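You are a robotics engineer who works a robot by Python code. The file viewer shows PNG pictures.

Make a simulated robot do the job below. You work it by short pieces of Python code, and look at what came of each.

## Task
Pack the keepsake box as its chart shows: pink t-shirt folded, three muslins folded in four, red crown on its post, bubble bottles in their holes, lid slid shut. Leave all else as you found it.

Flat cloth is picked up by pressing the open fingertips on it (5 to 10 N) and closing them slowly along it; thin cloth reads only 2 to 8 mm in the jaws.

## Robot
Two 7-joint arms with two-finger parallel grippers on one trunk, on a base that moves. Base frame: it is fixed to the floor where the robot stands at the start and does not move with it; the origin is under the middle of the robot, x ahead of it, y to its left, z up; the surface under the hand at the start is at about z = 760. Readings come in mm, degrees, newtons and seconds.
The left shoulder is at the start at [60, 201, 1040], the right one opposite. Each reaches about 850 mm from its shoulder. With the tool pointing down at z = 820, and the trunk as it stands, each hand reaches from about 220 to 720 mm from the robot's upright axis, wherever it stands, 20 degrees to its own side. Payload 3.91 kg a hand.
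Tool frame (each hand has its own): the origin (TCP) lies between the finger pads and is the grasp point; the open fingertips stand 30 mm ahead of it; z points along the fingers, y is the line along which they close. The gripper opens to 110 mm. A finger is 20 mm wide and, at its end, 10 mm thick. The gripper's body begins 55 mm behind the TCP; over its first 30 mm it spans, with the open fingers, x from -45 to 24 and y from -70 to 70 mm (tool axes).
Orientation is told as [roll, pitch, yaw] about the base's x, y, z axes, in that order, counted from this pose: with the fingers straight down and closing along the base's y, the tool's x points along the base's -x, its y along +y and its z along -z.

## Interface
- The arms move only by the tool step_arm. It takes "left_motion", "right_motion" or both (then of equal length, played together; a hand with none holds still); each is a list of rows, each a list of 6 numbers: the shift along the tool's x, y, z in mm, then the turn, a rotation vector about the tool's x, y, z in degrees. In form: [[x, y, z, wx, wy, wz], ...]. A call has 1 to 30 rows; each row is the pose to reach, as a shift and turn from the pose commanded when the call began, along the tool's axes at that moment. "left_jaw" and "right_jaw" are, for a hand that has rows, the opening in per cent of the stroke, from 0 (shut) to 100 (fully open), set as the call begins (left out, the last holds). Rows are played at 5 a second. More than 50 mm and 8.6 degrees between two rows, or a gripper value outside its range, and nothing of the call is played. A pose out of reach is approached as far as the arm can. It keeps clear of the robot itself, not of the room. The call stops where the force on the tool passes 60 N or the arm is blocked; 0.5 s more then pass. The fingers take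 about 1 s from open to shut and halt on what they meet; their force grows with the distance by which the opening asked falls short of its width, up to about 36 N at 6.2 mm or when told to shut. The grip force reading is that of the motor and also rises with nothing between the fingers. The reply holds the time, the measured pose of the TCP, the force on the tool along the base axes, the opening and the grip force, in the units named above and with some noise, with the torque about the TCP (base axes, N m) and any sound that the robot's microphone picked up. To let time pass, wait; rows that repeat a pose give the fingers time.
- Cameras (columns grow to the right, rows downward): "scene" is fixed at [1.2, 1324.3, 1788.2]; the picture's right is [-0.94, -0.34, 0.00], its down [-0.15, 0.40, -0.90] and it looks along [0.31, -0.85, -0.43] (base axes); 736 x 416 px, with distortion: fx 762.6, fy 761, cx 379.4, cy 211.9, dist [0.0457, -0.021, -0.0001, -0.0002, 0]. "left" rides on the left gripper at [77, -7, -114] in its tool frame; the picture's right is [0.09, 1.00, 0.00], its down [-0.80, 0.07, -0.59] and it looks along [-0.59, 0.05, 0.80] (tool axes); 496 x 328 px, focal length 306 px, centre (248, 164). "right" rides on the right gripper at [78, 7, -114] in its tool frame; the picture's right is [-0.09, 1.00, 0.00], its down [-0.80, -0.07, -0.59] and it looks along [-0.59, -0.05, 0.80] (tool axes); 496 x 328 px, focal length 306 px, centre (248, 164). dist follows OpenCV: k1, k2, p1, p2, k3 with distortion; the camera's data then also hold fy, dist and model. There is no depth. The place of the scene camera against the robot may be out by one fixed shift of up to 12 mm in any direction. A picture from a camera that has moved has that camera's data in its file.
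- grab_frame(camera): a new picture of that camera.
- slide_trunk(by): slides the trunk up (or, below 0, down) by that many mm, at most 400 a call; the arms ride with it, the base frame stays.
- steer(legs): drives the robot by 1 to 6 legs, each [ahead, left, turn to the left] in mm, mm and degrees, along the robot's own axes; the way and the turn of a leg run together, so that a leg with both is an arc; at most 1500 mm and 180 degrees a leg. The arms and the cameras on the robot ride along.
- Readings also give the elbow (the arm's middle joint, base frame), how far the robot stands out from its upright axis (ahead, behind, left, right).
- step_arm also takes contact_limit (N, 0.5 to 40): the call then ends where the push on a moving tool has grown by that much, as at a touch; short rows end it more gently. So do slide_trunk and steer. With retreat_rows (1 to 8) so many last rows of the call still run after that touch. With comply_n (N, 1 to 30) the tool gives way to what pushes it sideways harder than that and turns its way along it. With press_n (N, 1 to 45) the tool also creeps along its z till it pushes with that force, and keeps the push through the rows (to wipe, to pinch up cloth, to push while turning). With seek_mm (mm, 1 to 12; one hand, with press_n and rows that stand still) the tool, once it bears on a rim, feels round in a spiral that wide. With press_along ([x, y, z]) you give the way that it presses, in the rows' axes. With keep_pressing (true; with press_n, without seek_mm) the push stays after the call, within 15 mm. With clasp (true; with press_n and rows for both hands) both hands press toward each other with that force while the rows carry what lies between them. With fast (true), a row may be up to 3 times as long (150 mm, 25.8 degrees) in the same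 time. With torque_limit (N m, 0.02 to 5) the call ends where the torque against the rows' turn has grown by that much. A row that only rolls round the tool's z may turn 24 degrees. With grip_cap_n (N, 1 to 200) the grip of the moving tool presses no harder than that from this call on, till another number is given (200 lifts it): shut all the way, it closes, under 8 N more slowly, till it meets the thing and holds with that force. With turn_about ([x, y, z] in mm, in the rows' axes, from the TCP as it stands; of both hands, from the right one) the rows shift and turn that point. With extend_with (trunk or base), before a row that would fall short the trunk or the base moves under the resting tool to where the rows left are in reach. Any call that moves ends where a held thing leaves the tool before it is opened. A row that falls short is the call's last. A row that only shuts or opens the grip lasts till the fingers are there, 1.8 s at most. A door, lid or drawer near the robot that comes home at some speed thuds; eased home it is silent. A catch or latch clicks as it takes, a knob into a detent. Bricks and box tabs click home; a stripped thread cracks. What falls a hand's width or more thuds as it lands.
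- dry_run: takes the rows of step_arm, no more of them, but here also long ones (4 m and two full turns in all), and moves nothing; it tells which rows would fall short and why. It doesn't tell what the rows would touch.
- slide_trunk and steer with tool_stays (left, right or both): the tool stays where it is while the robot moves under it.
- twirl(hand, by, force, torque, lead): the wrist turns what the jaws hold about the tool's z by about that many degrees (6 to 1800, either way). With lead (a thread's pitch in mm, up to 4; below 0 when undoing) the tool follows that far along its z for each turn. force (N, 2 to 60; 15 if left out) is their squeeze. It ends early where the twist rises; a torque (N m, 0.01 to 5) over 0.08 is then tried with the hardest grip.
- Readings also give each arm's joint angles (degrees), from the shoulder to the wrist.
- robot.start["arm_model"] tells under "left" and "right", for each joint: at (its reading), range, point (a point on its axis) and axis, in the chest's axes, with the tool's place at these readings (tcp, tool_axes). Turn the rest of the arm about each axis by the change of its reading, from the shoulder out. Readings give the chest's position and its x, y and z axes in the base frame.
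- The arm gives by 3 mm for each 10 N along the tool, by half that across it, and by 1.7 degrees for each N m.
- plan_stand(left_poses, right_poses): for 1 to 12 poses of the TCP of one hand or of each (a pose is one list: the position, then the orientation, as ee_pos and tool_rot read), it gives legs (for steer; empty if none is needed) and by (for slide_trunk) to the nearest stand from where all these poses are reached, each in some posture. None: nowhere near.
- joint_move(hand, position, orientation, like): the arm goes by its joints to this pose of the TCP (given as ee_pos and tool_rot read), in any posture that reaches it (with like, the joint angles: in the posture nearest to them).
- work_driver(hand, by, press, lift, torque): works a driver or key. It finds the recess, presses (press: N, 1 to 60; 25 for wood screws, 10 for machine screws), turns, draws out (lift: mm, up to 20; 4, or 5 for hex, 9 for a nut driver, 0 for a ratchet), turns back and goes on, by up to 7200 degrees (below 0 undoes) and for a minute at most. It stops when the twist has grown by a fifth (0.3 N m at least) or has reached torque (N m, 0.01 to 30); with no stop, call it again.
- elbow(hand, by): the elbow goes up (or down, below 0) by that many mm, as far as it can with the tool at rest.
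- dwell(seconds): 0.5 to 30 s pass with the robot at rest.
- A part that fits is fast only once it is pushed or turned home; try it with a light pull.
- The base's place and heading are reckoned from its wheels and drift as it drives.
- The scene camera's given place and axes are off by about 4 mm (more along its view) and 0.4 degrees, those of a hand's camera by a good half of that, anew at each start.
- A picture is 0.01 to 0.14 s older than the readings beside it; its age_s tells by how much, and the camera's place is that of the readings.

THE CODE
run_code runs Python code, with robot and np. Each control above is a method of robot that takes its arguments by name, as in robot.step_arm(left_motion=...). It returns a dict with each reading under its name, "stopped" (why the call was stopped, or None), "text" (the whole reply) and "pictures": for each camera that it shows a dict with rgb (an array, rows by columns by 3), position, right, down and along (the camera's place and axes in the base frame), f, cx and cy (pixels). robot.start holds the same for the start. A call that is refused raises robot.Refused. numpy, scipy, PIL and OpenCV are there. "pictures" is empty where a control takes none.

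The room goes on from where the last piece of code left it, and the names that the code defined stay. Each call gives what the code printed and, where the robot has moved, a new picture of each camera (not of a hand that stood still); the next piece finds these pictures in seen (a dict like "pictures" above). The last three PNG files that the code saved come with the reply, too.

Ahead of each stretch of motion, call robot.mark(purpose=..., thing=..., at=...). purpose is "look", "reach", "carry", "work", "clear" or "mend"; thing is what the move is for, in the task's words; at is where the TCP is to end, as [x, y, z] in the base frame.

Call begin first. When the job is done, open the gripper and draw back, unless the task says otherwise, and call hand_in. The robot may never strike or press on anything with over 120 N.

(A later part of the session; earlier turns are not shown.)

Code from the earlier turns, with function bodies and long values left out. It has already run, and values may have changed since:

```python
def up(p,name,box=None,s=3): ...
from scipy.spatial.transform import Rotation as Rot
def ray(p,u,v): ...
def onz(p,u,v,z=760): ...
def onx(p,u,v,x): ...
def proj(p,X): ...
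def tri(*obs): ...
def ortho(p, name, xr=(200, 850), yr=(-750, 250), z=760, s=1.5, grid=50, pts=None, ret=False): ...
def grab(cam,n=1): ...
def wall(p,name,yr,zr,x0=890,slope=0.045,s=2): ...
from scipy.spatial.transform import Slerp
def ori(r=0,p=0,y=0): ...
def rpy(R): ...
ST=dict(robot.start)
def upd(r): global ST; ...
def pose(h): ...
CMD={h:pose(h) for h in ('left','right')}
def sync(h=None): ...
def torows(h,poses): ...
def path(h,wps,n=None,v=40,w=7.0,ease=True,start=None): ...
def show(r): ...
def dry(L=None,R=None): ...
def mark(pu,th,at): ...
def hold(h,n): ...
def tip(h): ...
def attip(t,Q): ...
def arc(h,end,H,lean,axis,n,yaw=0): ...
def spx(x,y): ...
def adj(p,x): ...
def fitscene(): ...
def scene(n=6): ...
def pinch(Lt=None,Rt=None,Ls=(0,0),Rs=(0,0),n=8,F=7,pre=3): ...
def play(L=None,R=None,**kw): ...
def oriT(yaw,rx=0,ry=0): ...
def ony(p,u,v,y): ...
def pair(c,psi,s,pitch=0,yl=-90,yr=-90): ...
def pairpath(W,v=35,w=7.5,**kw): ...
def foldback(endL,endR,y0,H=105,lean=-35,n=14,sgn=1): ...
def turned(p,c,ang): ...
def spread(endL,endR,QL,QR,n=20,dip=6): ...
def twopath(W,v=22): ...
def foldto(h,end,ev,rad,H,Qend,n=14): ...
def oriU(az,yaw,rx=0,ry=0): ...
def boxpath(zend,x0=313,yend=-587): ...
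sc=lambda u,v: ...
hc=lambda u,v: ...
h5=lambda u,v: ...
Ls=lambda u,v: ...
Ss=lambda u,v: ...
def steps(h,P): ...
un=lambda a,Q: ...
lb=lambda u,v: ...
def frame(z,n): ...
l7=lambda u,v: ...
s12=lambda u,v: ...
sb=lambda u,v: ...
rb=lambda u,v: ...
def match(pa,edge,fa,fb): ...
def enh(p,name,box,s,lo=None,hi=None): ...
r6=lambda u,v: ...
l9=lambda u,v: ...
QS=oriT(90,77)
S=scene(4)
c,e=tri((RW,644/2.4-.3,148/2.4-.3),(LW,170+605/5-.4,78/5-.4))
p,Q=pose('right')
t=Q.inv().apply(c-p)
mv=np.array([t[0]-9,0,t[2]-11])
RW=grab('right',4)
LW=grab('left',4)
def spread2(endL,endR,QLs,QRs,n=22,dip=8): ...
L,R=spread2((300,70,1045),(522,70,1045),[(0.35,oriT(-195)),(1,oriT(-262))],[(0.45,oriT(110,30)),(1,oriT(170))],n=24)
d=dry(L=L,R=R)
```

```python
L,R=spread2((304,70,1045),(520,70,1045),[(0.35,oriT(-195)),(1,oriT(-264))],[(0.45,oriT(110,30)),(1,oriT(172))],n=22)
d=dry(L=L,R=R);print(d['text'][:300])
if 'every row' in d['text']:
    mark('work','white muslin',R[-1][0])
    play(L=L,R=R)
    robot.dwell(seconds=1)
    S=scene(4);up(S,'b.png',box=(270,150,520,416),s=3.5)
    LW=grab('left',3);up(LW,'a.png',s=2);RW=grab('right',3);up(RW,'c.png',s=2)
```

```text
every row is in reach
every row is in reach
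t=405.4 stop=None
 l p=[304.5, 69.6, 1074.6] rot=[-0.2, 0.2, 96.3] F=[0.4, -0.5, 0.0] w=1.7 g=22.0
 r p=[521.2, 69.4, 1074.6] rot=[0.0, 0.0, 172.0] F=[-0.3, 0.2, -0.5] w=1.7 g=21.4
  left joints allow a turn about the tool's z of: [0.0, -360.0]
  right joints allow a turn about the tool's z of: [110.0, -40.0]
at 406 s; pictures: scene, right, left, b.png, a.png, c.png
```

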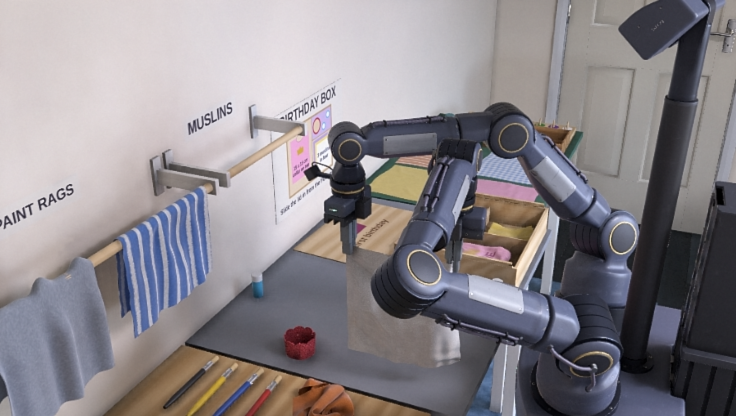

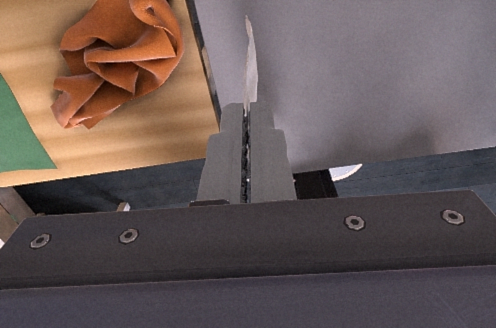

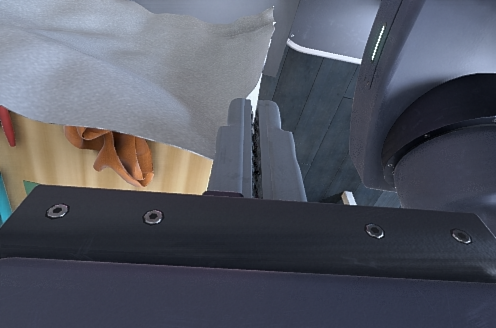

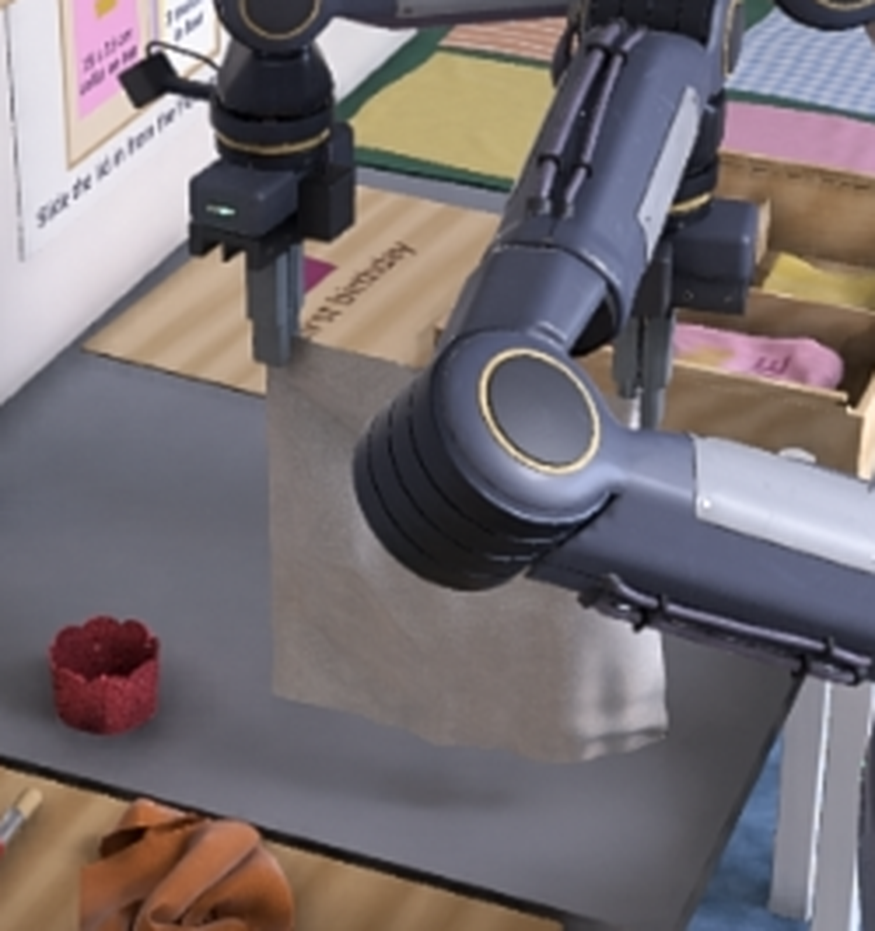

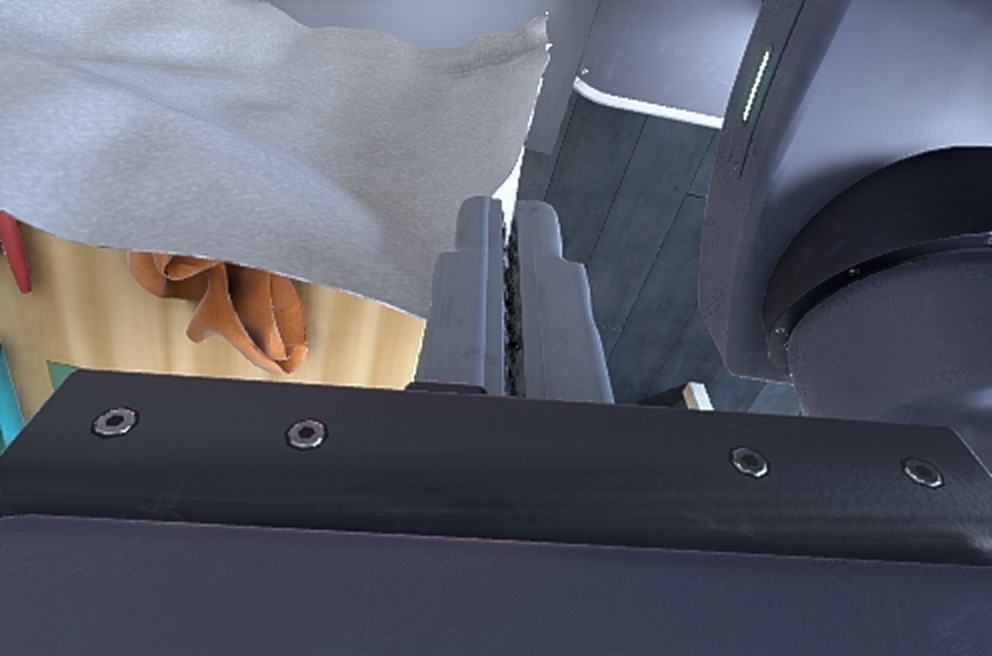

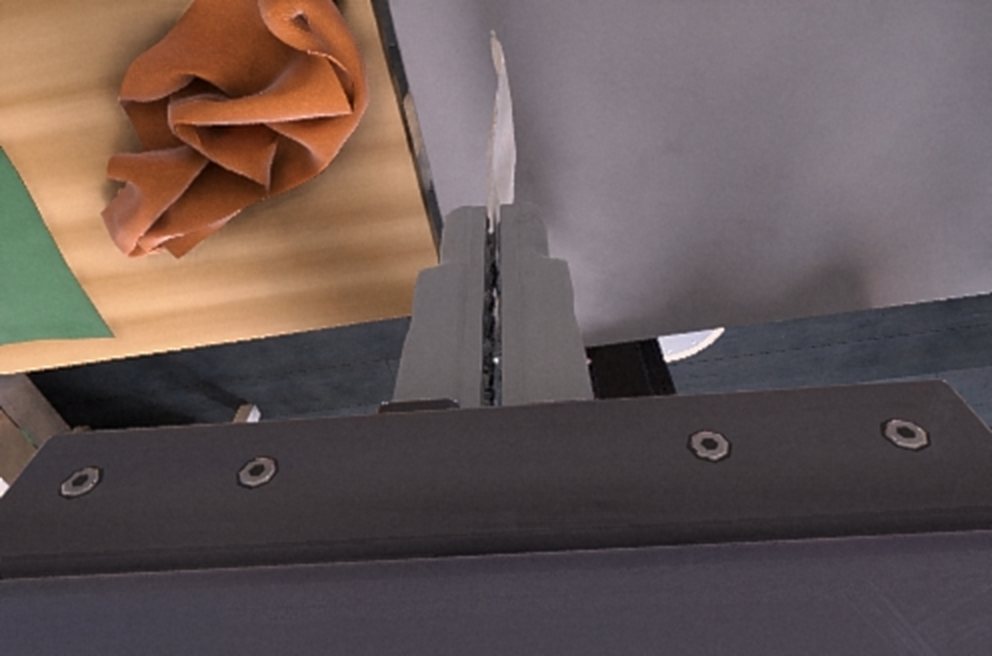

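```python
print(ST['left_elbow'],ST['left_joint angles'],ST['right_joint angles'])
W=[((300,60,1003),(523,60,1003)),((300,24,968),(523,24,968)),((300,-42,917),(523,-42,917)),((300,-114,874),(523,-114,874))]
L,R=twopath(W,v=20)
d=dry(L=L,R=R);print(d['text'][:700])
L2=path('left',[attip((300,30,775),oriT(-264,-33))],start=L[-1]);R2=path('right',[attip((523,30,775),oriT(172,-33))],start=R[-1],n=len(L2))
d=dry(L=L+L2,R=R+R2);print(d['text'][:700])
```

```text
[318.0, 368.0, 1182.0] [22.7, 55.7, 100.0, 109.8, -54.2, 106.7, -174.4] [-42.0, 56.6, -18.9, 47.1, -1.1, 88.8, -141.9]
every row is in reach
every row is in reach
every row is in reach
every row is in reach
at 406 s; pictures: scene
```

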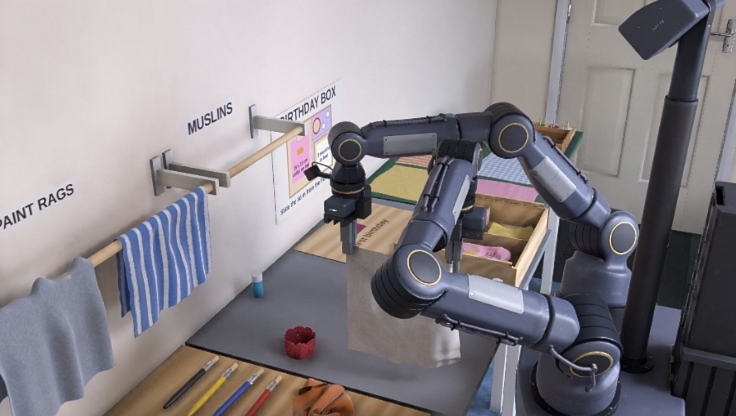

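```python
mark('work','white muslin',R[-1][0])
play(L=L,R=R)
print(ST['left_elbow'],ST['left_joint angles'])
S=scene(4);up(S,'b.png',box=(270,220,520,400),s=4)
LW=grab('left',3);up(LW,'a.png',s=2);RW=grab('right',3);up(RW,'c.png',s=2)
```

```text
t=410.5 stop=None
 l p=[301.3, -115.9, 904.7] rot=[-0.2, 0.2, 96.2] F=[0.7, -0.2, 0.1] w=1.7 g=21.6
 r p=[523.1, -114.1, 904.4] rot=[-0.1, 0.0, 172.0] F=[-0.2, 0.2, -0.5] w=1.7 g=21.9
  left joints allow a turn about the tool's z of: [10.0, -360.0]
  right joints allow a turn about the tool's z of: [220.0, -40.0]
[389.0, 188.0, 1116.0] [-6.6, 78.6, 69.7, 101.5, -76.8, 87.2, -160.3]
at 411 s; pictures: scene, right, left, b.png, a.png, c.png
```

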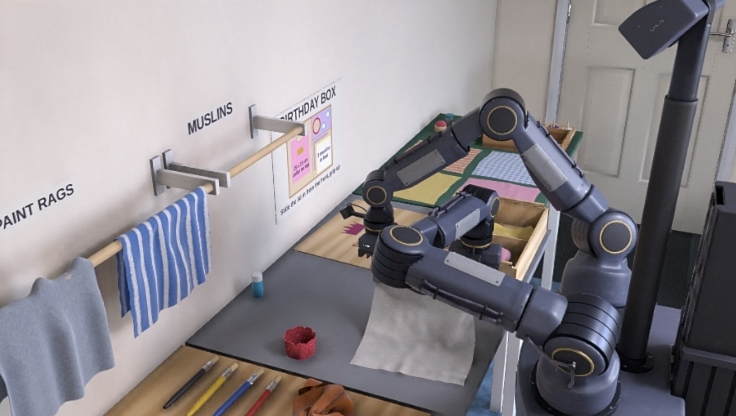

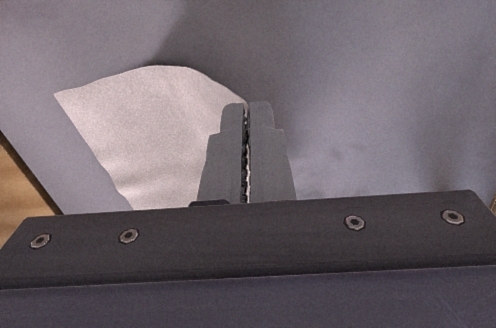

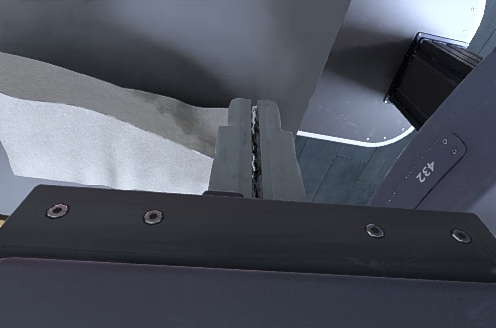

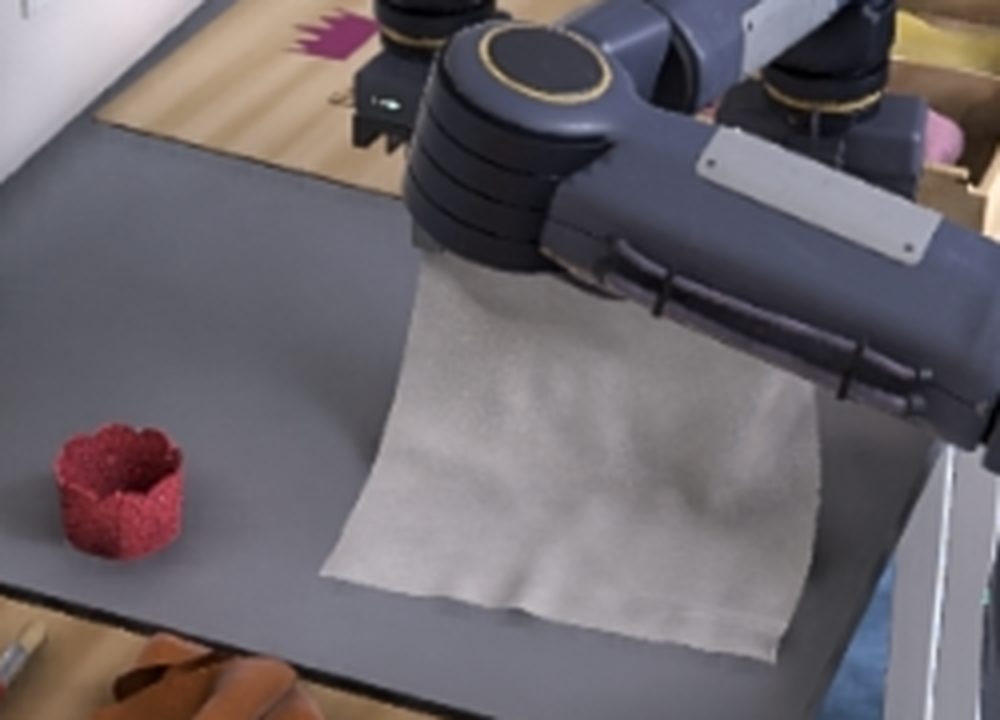

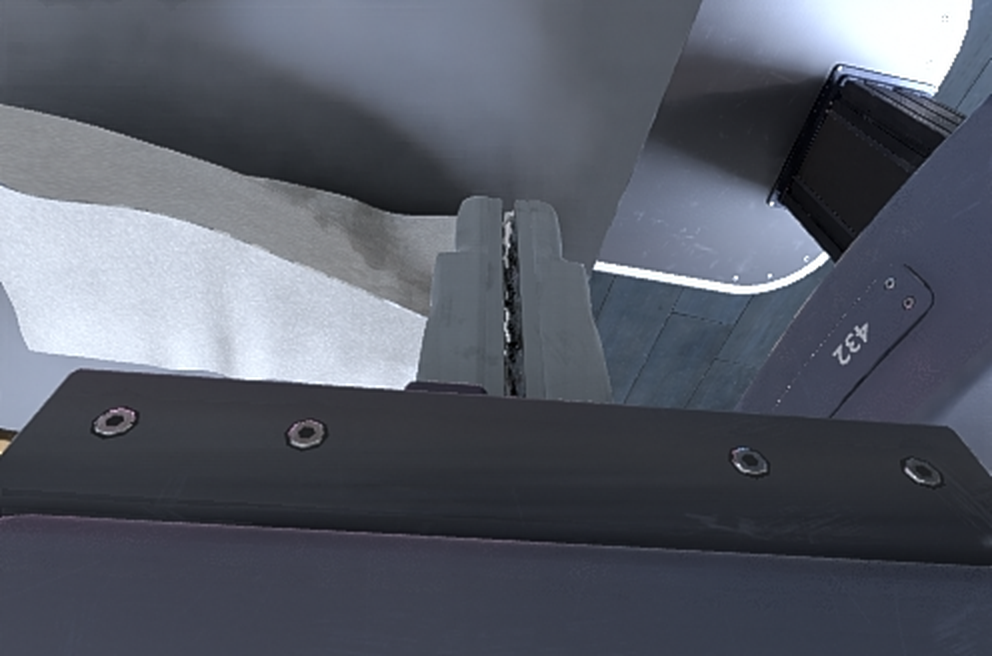

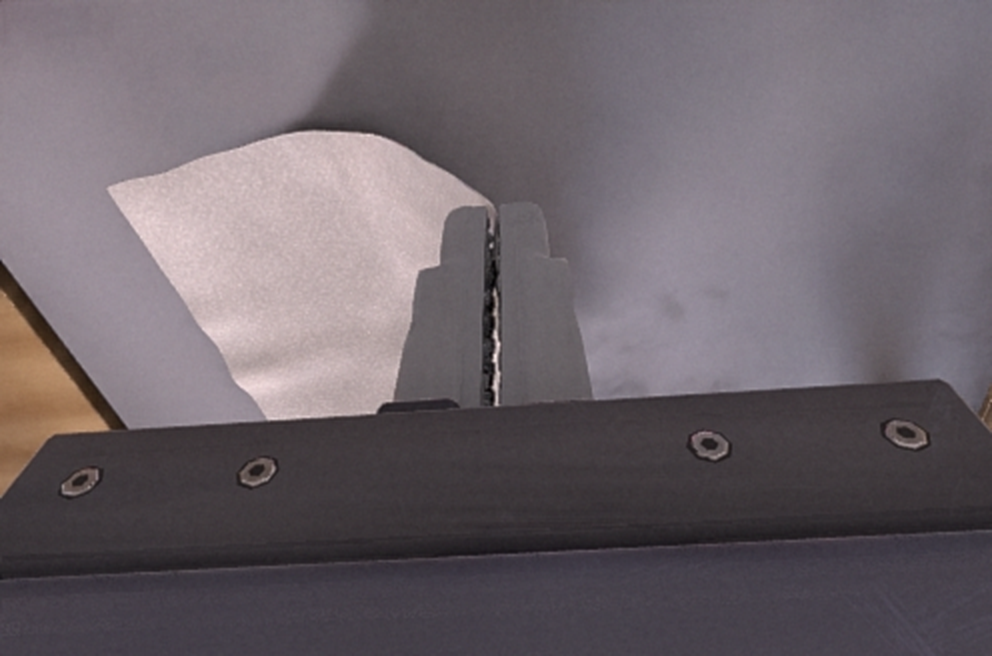

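```python
s4=lambda u,v,z=762:onz(S,u/4+270-.37,v/4+220-.37,z)
print('far',s4(319,575),onz(RW,108/2-.25,187/2-.25,762),onz(LW,29/2-.25,350/2-.25,762),'near',s4(775,662))
print('near side',s4(790,610),s4(810,555),'far side',s4(350,520),onz(RW,200/2,158/2,762),onz(RW,300/2,131/2,762))
```

```text
far [523.5  67.1 762. ] [528.7  61.3 762. ] [522.6  56.5 762. ] near [270.   55.6 762. ]
near side [273.  10. 762.] [274.2 -41.5 762. ] far side [525.8  14.2 762. ] [531.4  14.5 762. ] [532.5 -32.6 762. ]
at 411 s; pictures: none, as the robot has not moved
```

```python
L=foldto('left',(294,27,777),(0.025,-1),96,104,oriT(-264,-33),n=14)
R=foldto('right',(520,35,774),(0.025,-1),96,104,oriT(176,-35),n=14)
d=dry(L=L,R=R);print(d['text'][:500],len(L))
p,Q=R[-1];print([(p+Q.apply(v)).round() for v in ([24,70,-55],[24,-70,-55],[78,7,-114],[100,7,-100])])
if 'every row' in d['text']:
    mark('work','white muslin',R[-1][0])
    play(L=L,R=R)
    S=scene(4);up(S,'b.png',box=(270,220,520,400),s=4)
    LW=grab('left',3);up(LW,'a.png',s=2);RW=grab('right',3);up(RW,'c.png',s=2)
```

```text
every row is in reach
every row is in reach 14
[array([539.,  25., 885.]), array([549., 140., 805.]), array([597., 107., 899.]), array([619.,  98., 888.])]
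t=414.1 stop=None
 l p=[294.3, 43.5, 801.2] rot=[3.9, 33.0, 98.2] F=[0.6, 0.2, 0.5] w=1.7 g=22.0
 r p=[520.6, 52.1, 799.1] rot=[34.9, 2.1, 176.7] F=[-0.3, 0.3, -0.3] w=1.7 g=21.6
  left joints allow a turn about the tool's z of: [70.0, -360.0]
  right joints allow a turn about the tool's z of: [250.0, -50.0]
at 414 s; pictures: scene, right, left, b.png, a.png, c.png
```

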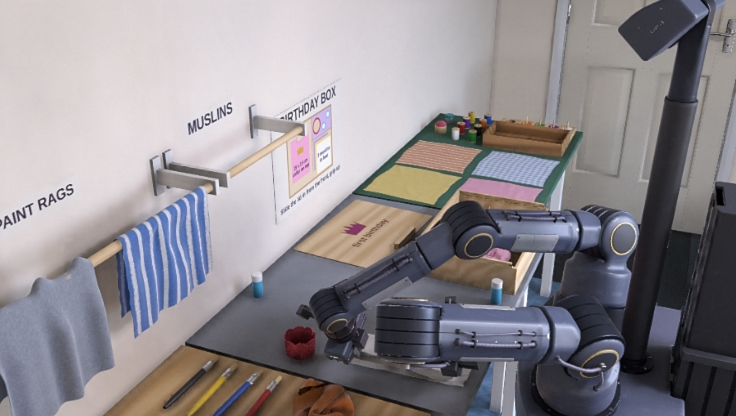

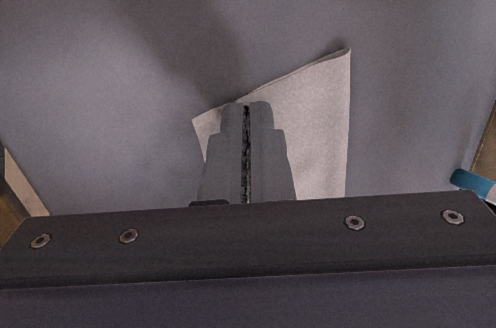

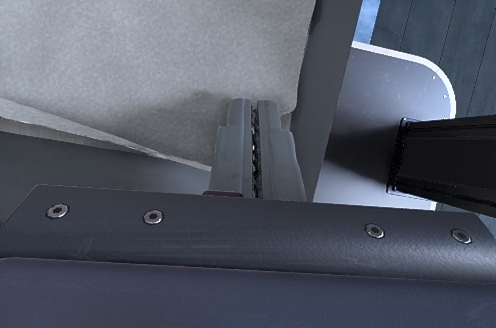

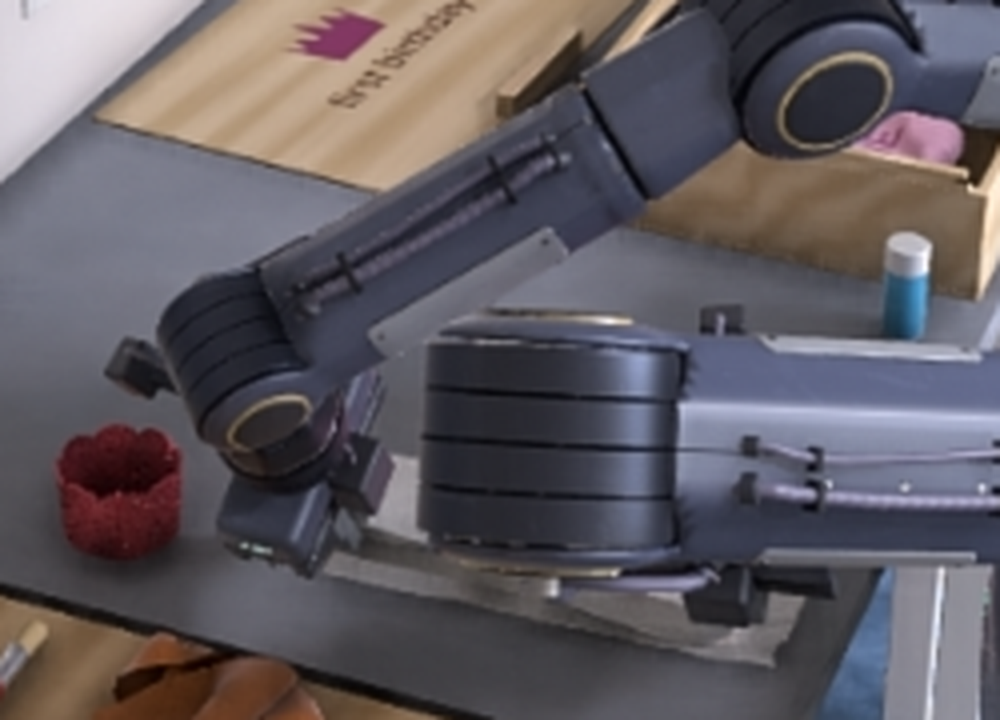

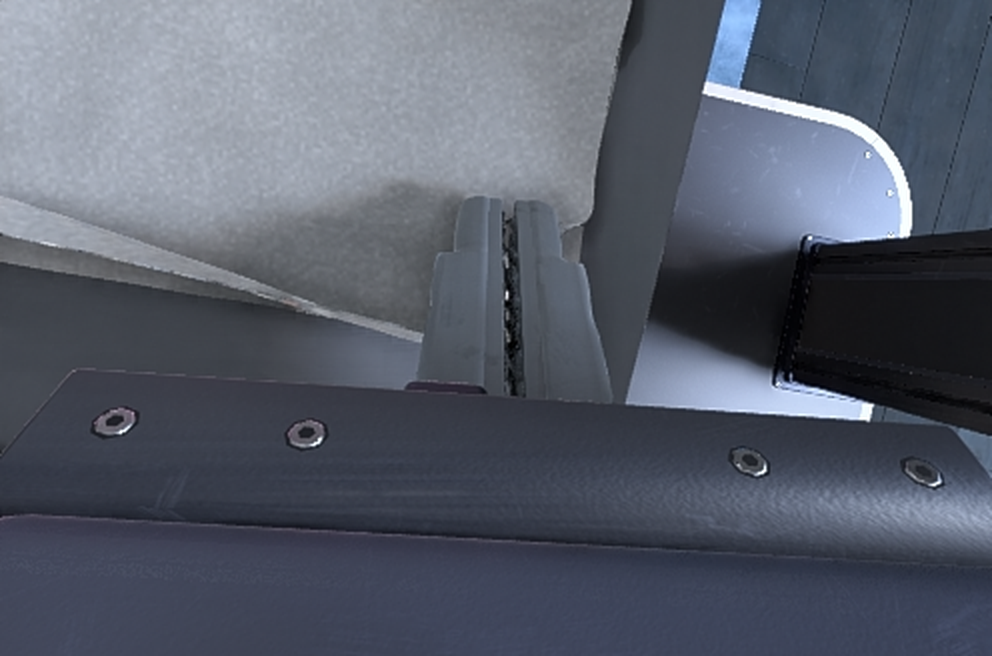

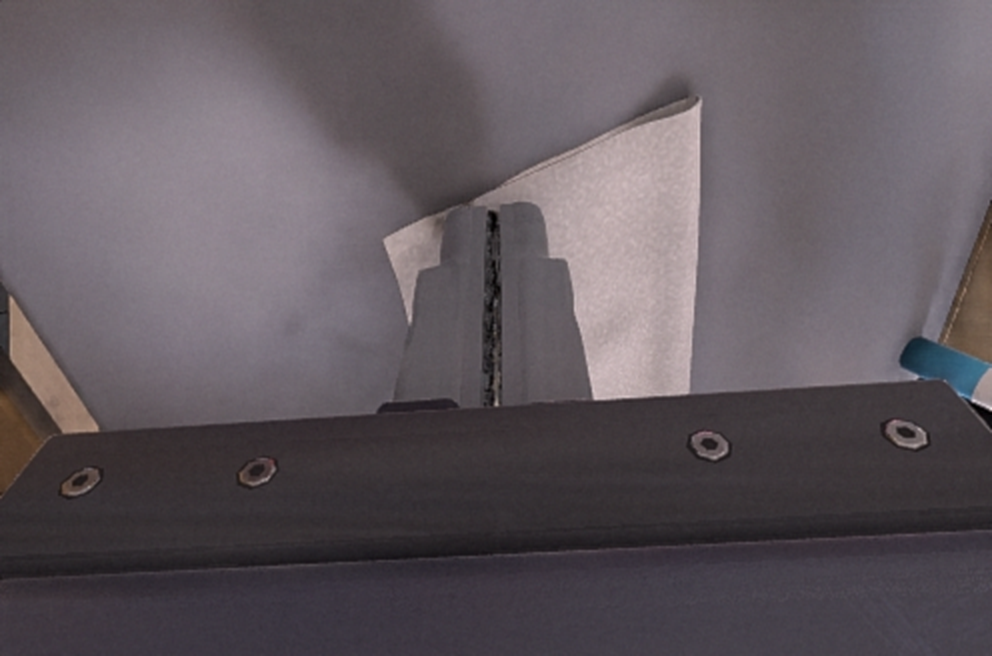

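```python
print('R free',onz(RW,384/2,239/2,762),'fold',onz(RW,701/2,100/2,768),onz(RW,690/2,390/2,770))
print('L side',onz(LW,630/2,0,766),onz(LW,590/2,218/2,768),'lower edge',onz(LW,0,262/2,762),onz(LW,330/2,318/2,762))
QL=CMD['left'][1];QR=CMD['right'][1];tl,tr=tip('left'),tip('right')
L=hold('left',2)+path('left',[attip(tl+[-16,20,1],QL),attip(tl+[-20,45,40],QL)],n=6)
R=hold('right',2)+path('right',[attip(tr+[0,24,0],QR),attip(tr+[-4,45,40],QR)],n=6)
d=dry(L=L,R=R);print(d['text'][:200])
mark('clear','white muslin',R[-1][0])
play(L=L,R=R,lj=13,rj=13)
S=scene(4);LW=grab('left',3);RW=grab('right',3)
up(LW,'a.png',s=2);up(S,'b.png',box=(320,300,500,400),s=6);up(RW,'c.png',s=2)
```

```text
R free [526.9  59.1 762. ] fold [529.6 -53.1 768. ] [406.4 -51.4 770. ]
L side [268.2 -46.6 766. ] [268.5  15.4 768. ] lower edge [422.2  56.2 762. ] [335.4  56.1 762. ]
every row is in reach
every row is in reach
t=417.4 stop=None
 l p=[274.3, 88.4, 841.0] rot=[3.3, 33.1, 97.0] F=[0.2, 0.3, -0.1] w=14.6 g=0.0
 r p=[515.9, 96.9, 838.1] rot=[34.9, 2.1, 176.7] F=[0.0, 0.3, -0.5] w=15.0 g=0.0
  left joints allow a turn about the tool's z of: [60.0, -340.0]
  right joints allow a turn about the tool's z of: [310.0, -40.0]
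at 417 s; pictures: scene, right, left, a.png, b.png, c.png
```

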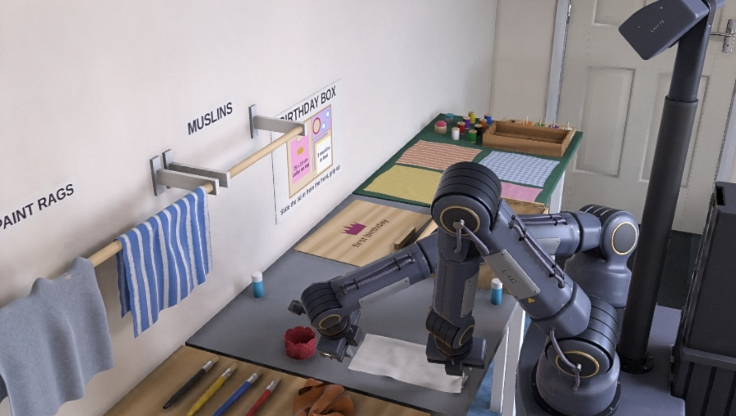

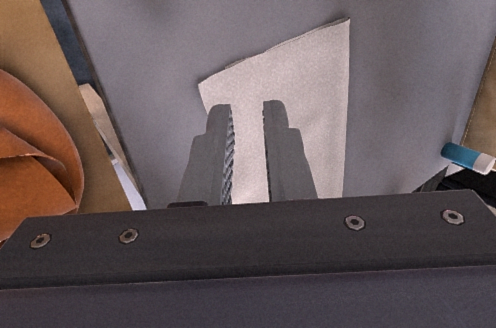

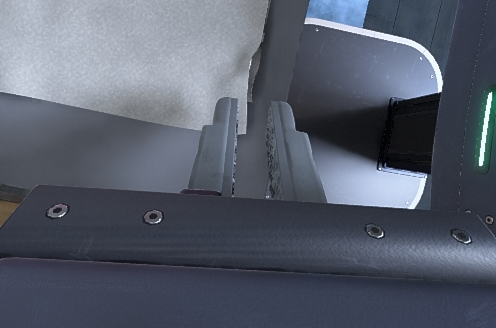

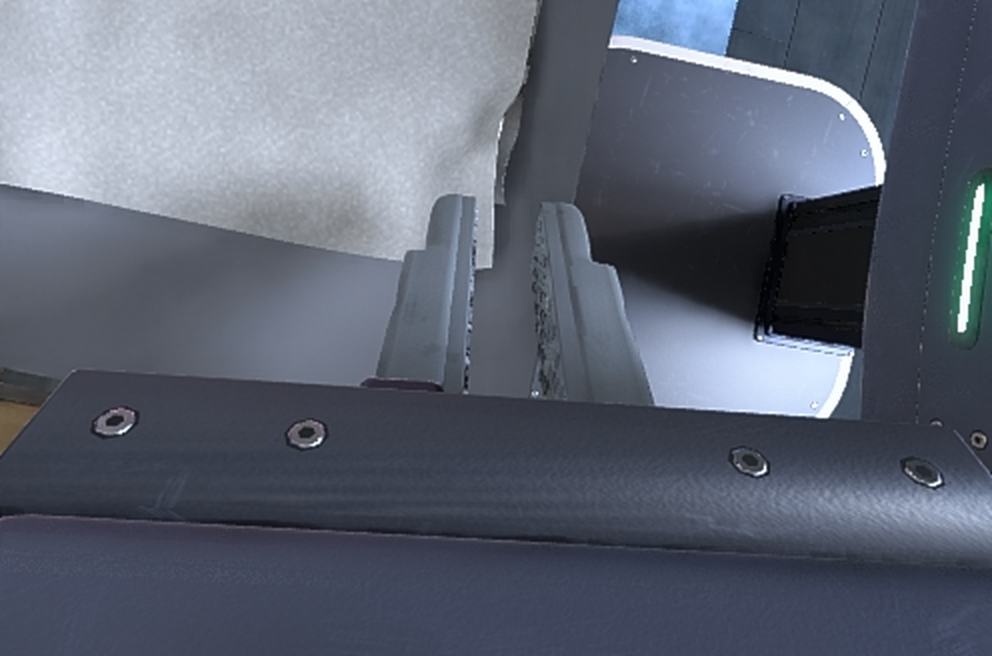

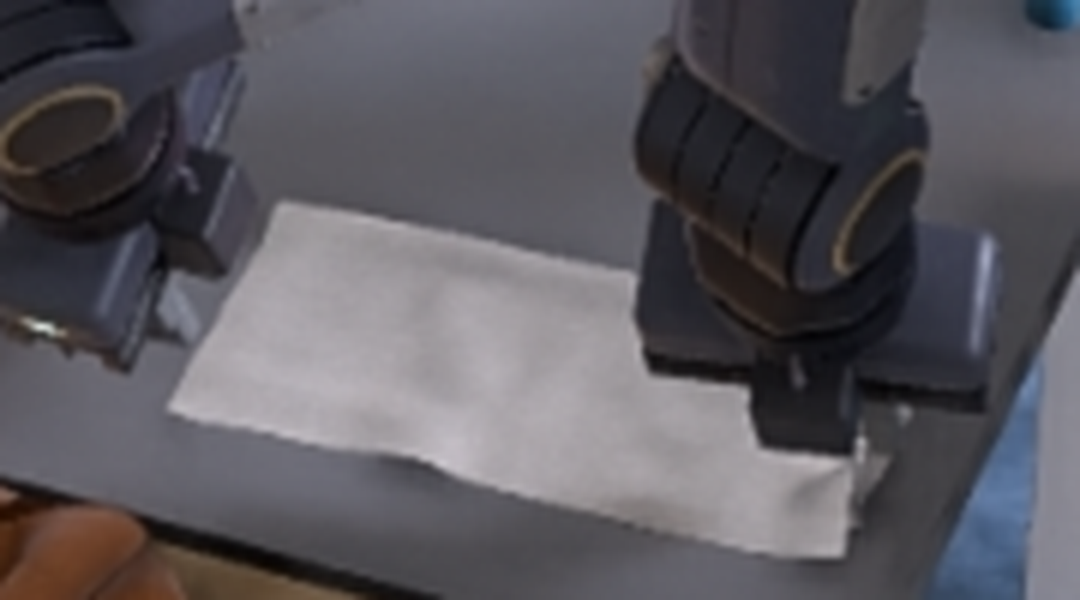

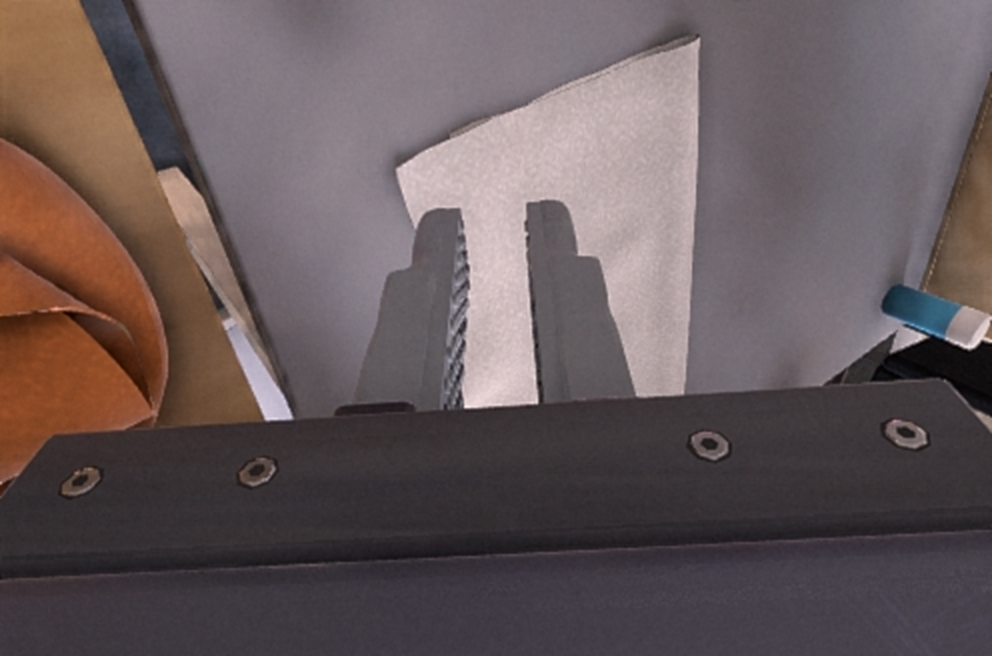

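```python
s6=lambda u,v:(S,u/6+320-.42,v/6+300-.42)
print('far top',tri((RW,397/2-.25,168/2-.25),s6(168,408)),onz(RW,397/2-.25,168/2-.25,762),'far low',onz(RW,450/2-.25,134/2-.25,761),'fold',onz(RW,699/2-.25,37/2-.25,767),onz(RW,686/2,390/2,769))
print('near top',tri((LW,492/2-.25,267/2-.25),s6(845,557)),onz(LW,492/2-.25,267/2-.25,762),'low',onz(LW,505/2-.25,204/2-.25,761),onz(*s6(862,525),761))
print('edge',onz(LW,0,184/2,762),onz(LW,250/2,232/2,762))
ortho(S,'a.png',xr=(240,560),yr=(-100,120),z=763,s=3,grid=20)
```

```text
far top (array([522.7,  79.3, 759.8]), [0.2, 0.2]) [523.5  80.1 762. ] far low [527.1  58.6 761. ] fold [529.7 -53.5 767. ] [345.4 -51.2 769. ]
near top (array([270.3,  76.4, 758.6]), [0.7, 0.7]) [269.8  76.4 762. ] low [268.8  53.7 761. ] [268.9  60.7 761. ]
edge [432.4  76.7 762. ] [352.8  78.6 762. ]
at 417 s; pictures: a.png
```

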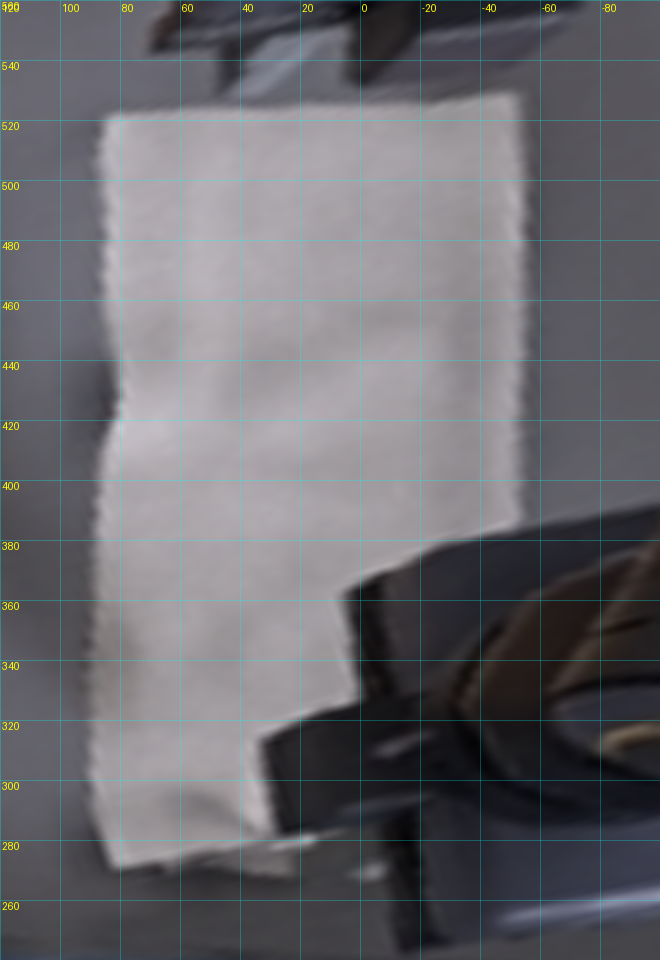

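```python
QL=oriT(-270,-22);QR=oriT(90,-22)
tL=np.array([321,67.5,772]);tR=np.array([474,69,772])
L=path('left',[attip((310,72,800),QL),attip(tL,QL)],n=13)
R=path('right',[attip((495,74,815),oriT(115,-25)),attip((478,70,795),QR),attip(tR,QR)],n=13)
L3=path('left',[attip(tL+[0,-20,-7],QL)],n=4,start=L[-1]);R3=path('right',[attip(tR+[0,-20,-7],QR)],n=4,start=R[-1])
d=dry(L=L+L3,R=R+R3);print(d['text'][:700],steps('left',L),steps('right',R))
```

```text
every row is in reach
every row is in reach (np.float64(8.499373206058632), np.float64(1.487390311060258)) (np.float64(21.667128395980825), np.float64(7.5834949385933115))
at 417 s; pictures: scene
```

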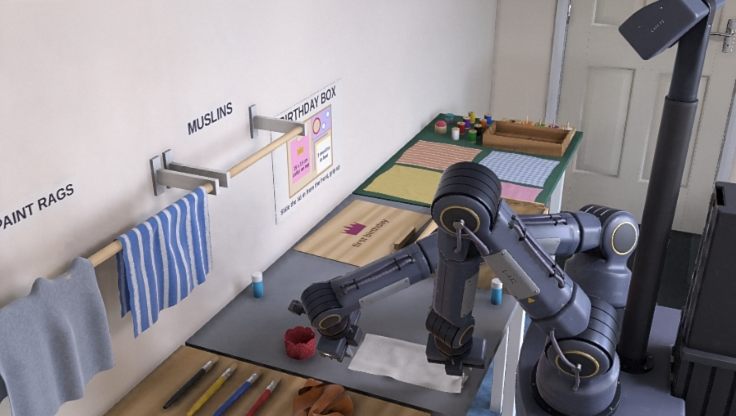

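```python
tL=np.array([319,66,770]);tR=np.array([476,67.5,770])
L=path('left',[attip((310,72,800),QL),attip(tL,QL)],n=13)
R=path('right',[attip((497,74,815),oriT(115,-25)),attip((480,70,795),QR),attip(tR,QR)],n=13)
mark('mend','white muslin top layer',R[-1][0])
play(L=L,R=R,lj=62,rj=62)
LW=grab('left',3);RW=grab('right',3);up(LW,'a.png',s=2);up(RW,'c.png',s=2)
```

```text
t=421.1 stop=None
 l p=[319.7, 77.7, 797.1] rot=[-0.2, 22.3, 89.9] F=[0.2, 0.0, 0.2] w=68.3 g=0.0
 r p=[476.5, 78.5, 798.1] rot=[0.1, 22.0, 90.0] F=[-0.1, 0.2, -0.5] w=68.0 g=0.1
  left joints allow a turn about the tool's z of: [70.0, -60.0]
  right joints allow a turn about the tool's z of: [20.0, -140.0]
at 421 s; pictures: scene, right, left, a.png, c.png
```

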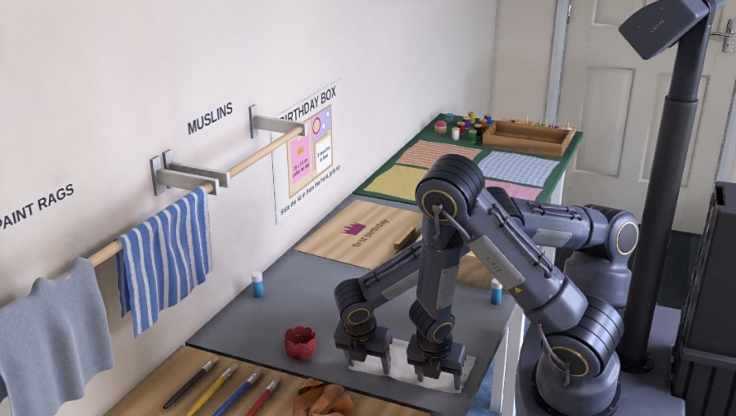

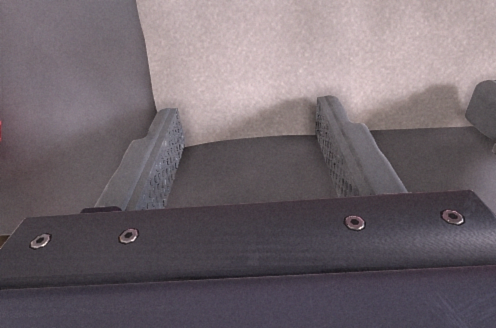

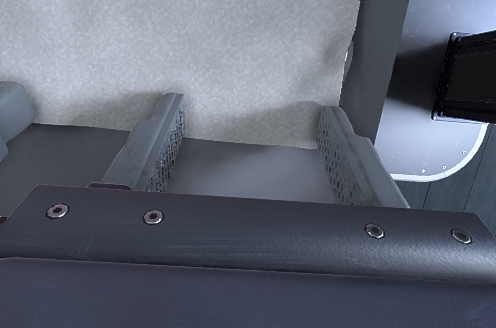

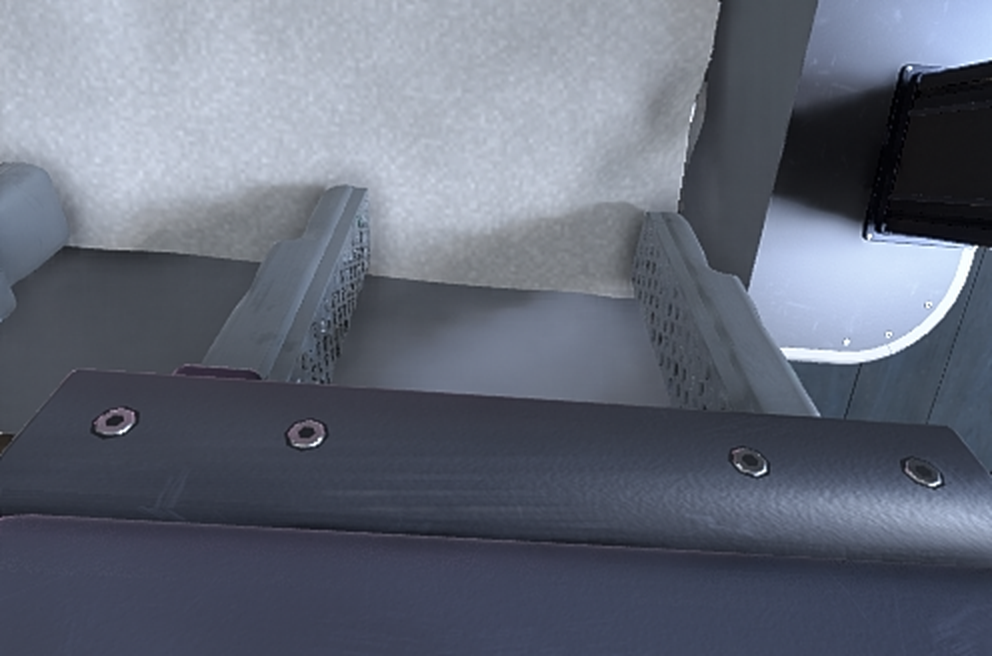

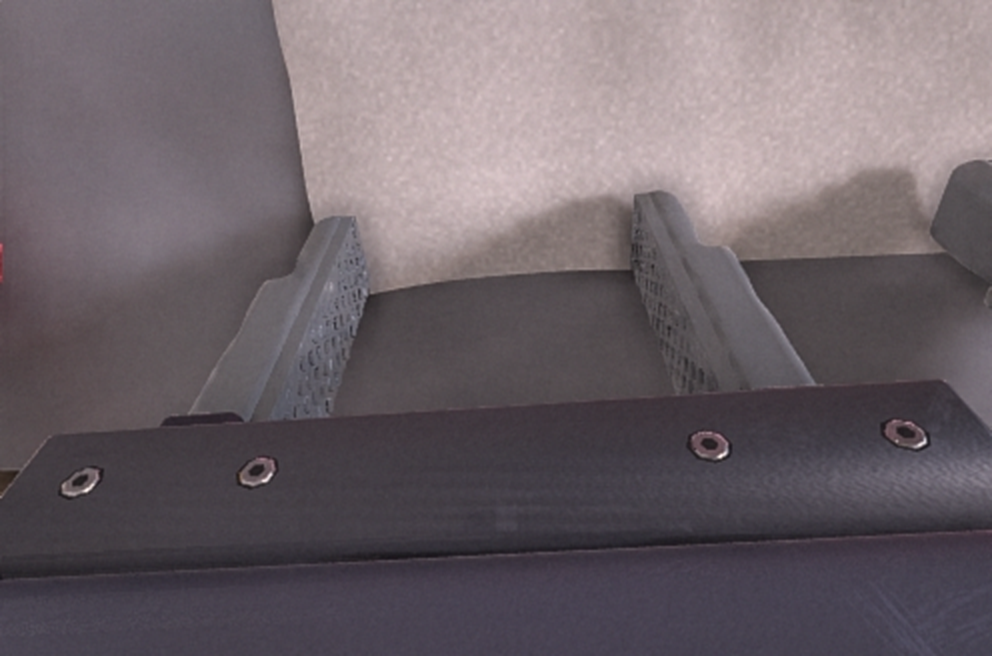

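```python
dn=[float(x) for x in QR.inv().apply([0,0,-1])]
play(L=path('left',[attip(tL+[0,0,-3],QL)],n=1)*5,R=path('right',[attip(tR+[0,0,-3],QR)],n=1)*5,press_n=4,press_along=dn)
print(tip('left'),tip('right'))
L=path('left',[(CMD['left'][0]+[0,-18,0],None)],n=6);R=path('right',[(CMD['right'][0]+[0,-18,0],None)],n=6)
play(L=L,R=R,press_n=4,press_along=dn)
LW=grab('left',3);RW=grab('right',3);up(LW,'a.png',s=2);up(RW,'c.png',s=2);S=scene(4);up(S,'b.png',box=(320,300,500,400),s=6)
```

```text
t=422.4 stop=None
 l p=[319.6, 77.9, 792.6] rot=[-0.1, 22.4, 90.0] F=[0.5, -0.1, 2.3] w=68.3 g=0.0
 r p=[476.1, 78.9, 792.5] rot=[-0.1, 22.0, 90.0] F=[-0.6, 0.3, 6.2] w=67.7 g=0.1
  left_mean force: [0.68, 0.09, 4.09]
  right_mean force: [-0.26, 0.27, 3.28]
  left joints allow a turn about the tool's z of: [70.0, -80.0]
  right joints allow a turn about the tool's z of: [30.0, -140.0]
[319.7  66.5 764.9] [476.2  67.7 764.7]
t=424.0 stop=None
 l p=[319.4, 60.4, 792.6] rot=[-0.1, 22.3, 89.9] F=[0.2, 0.6, 2.3] w=68.3 g=0.0
 r p=[477.1, 62.4, 792.6] rot=[-0.1, 21.8, 90.0] F=[-0.4, 1.6, 5.1] w=68.0 g=0.0
  left joints allow a turn about the tool's z of: [70.0, -50.0]
  right joints allow a turn about the tool's z of: [20.0, -150.0]
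at 424 s; pictures: scene, right, left, a.png, c.png, b.png
```

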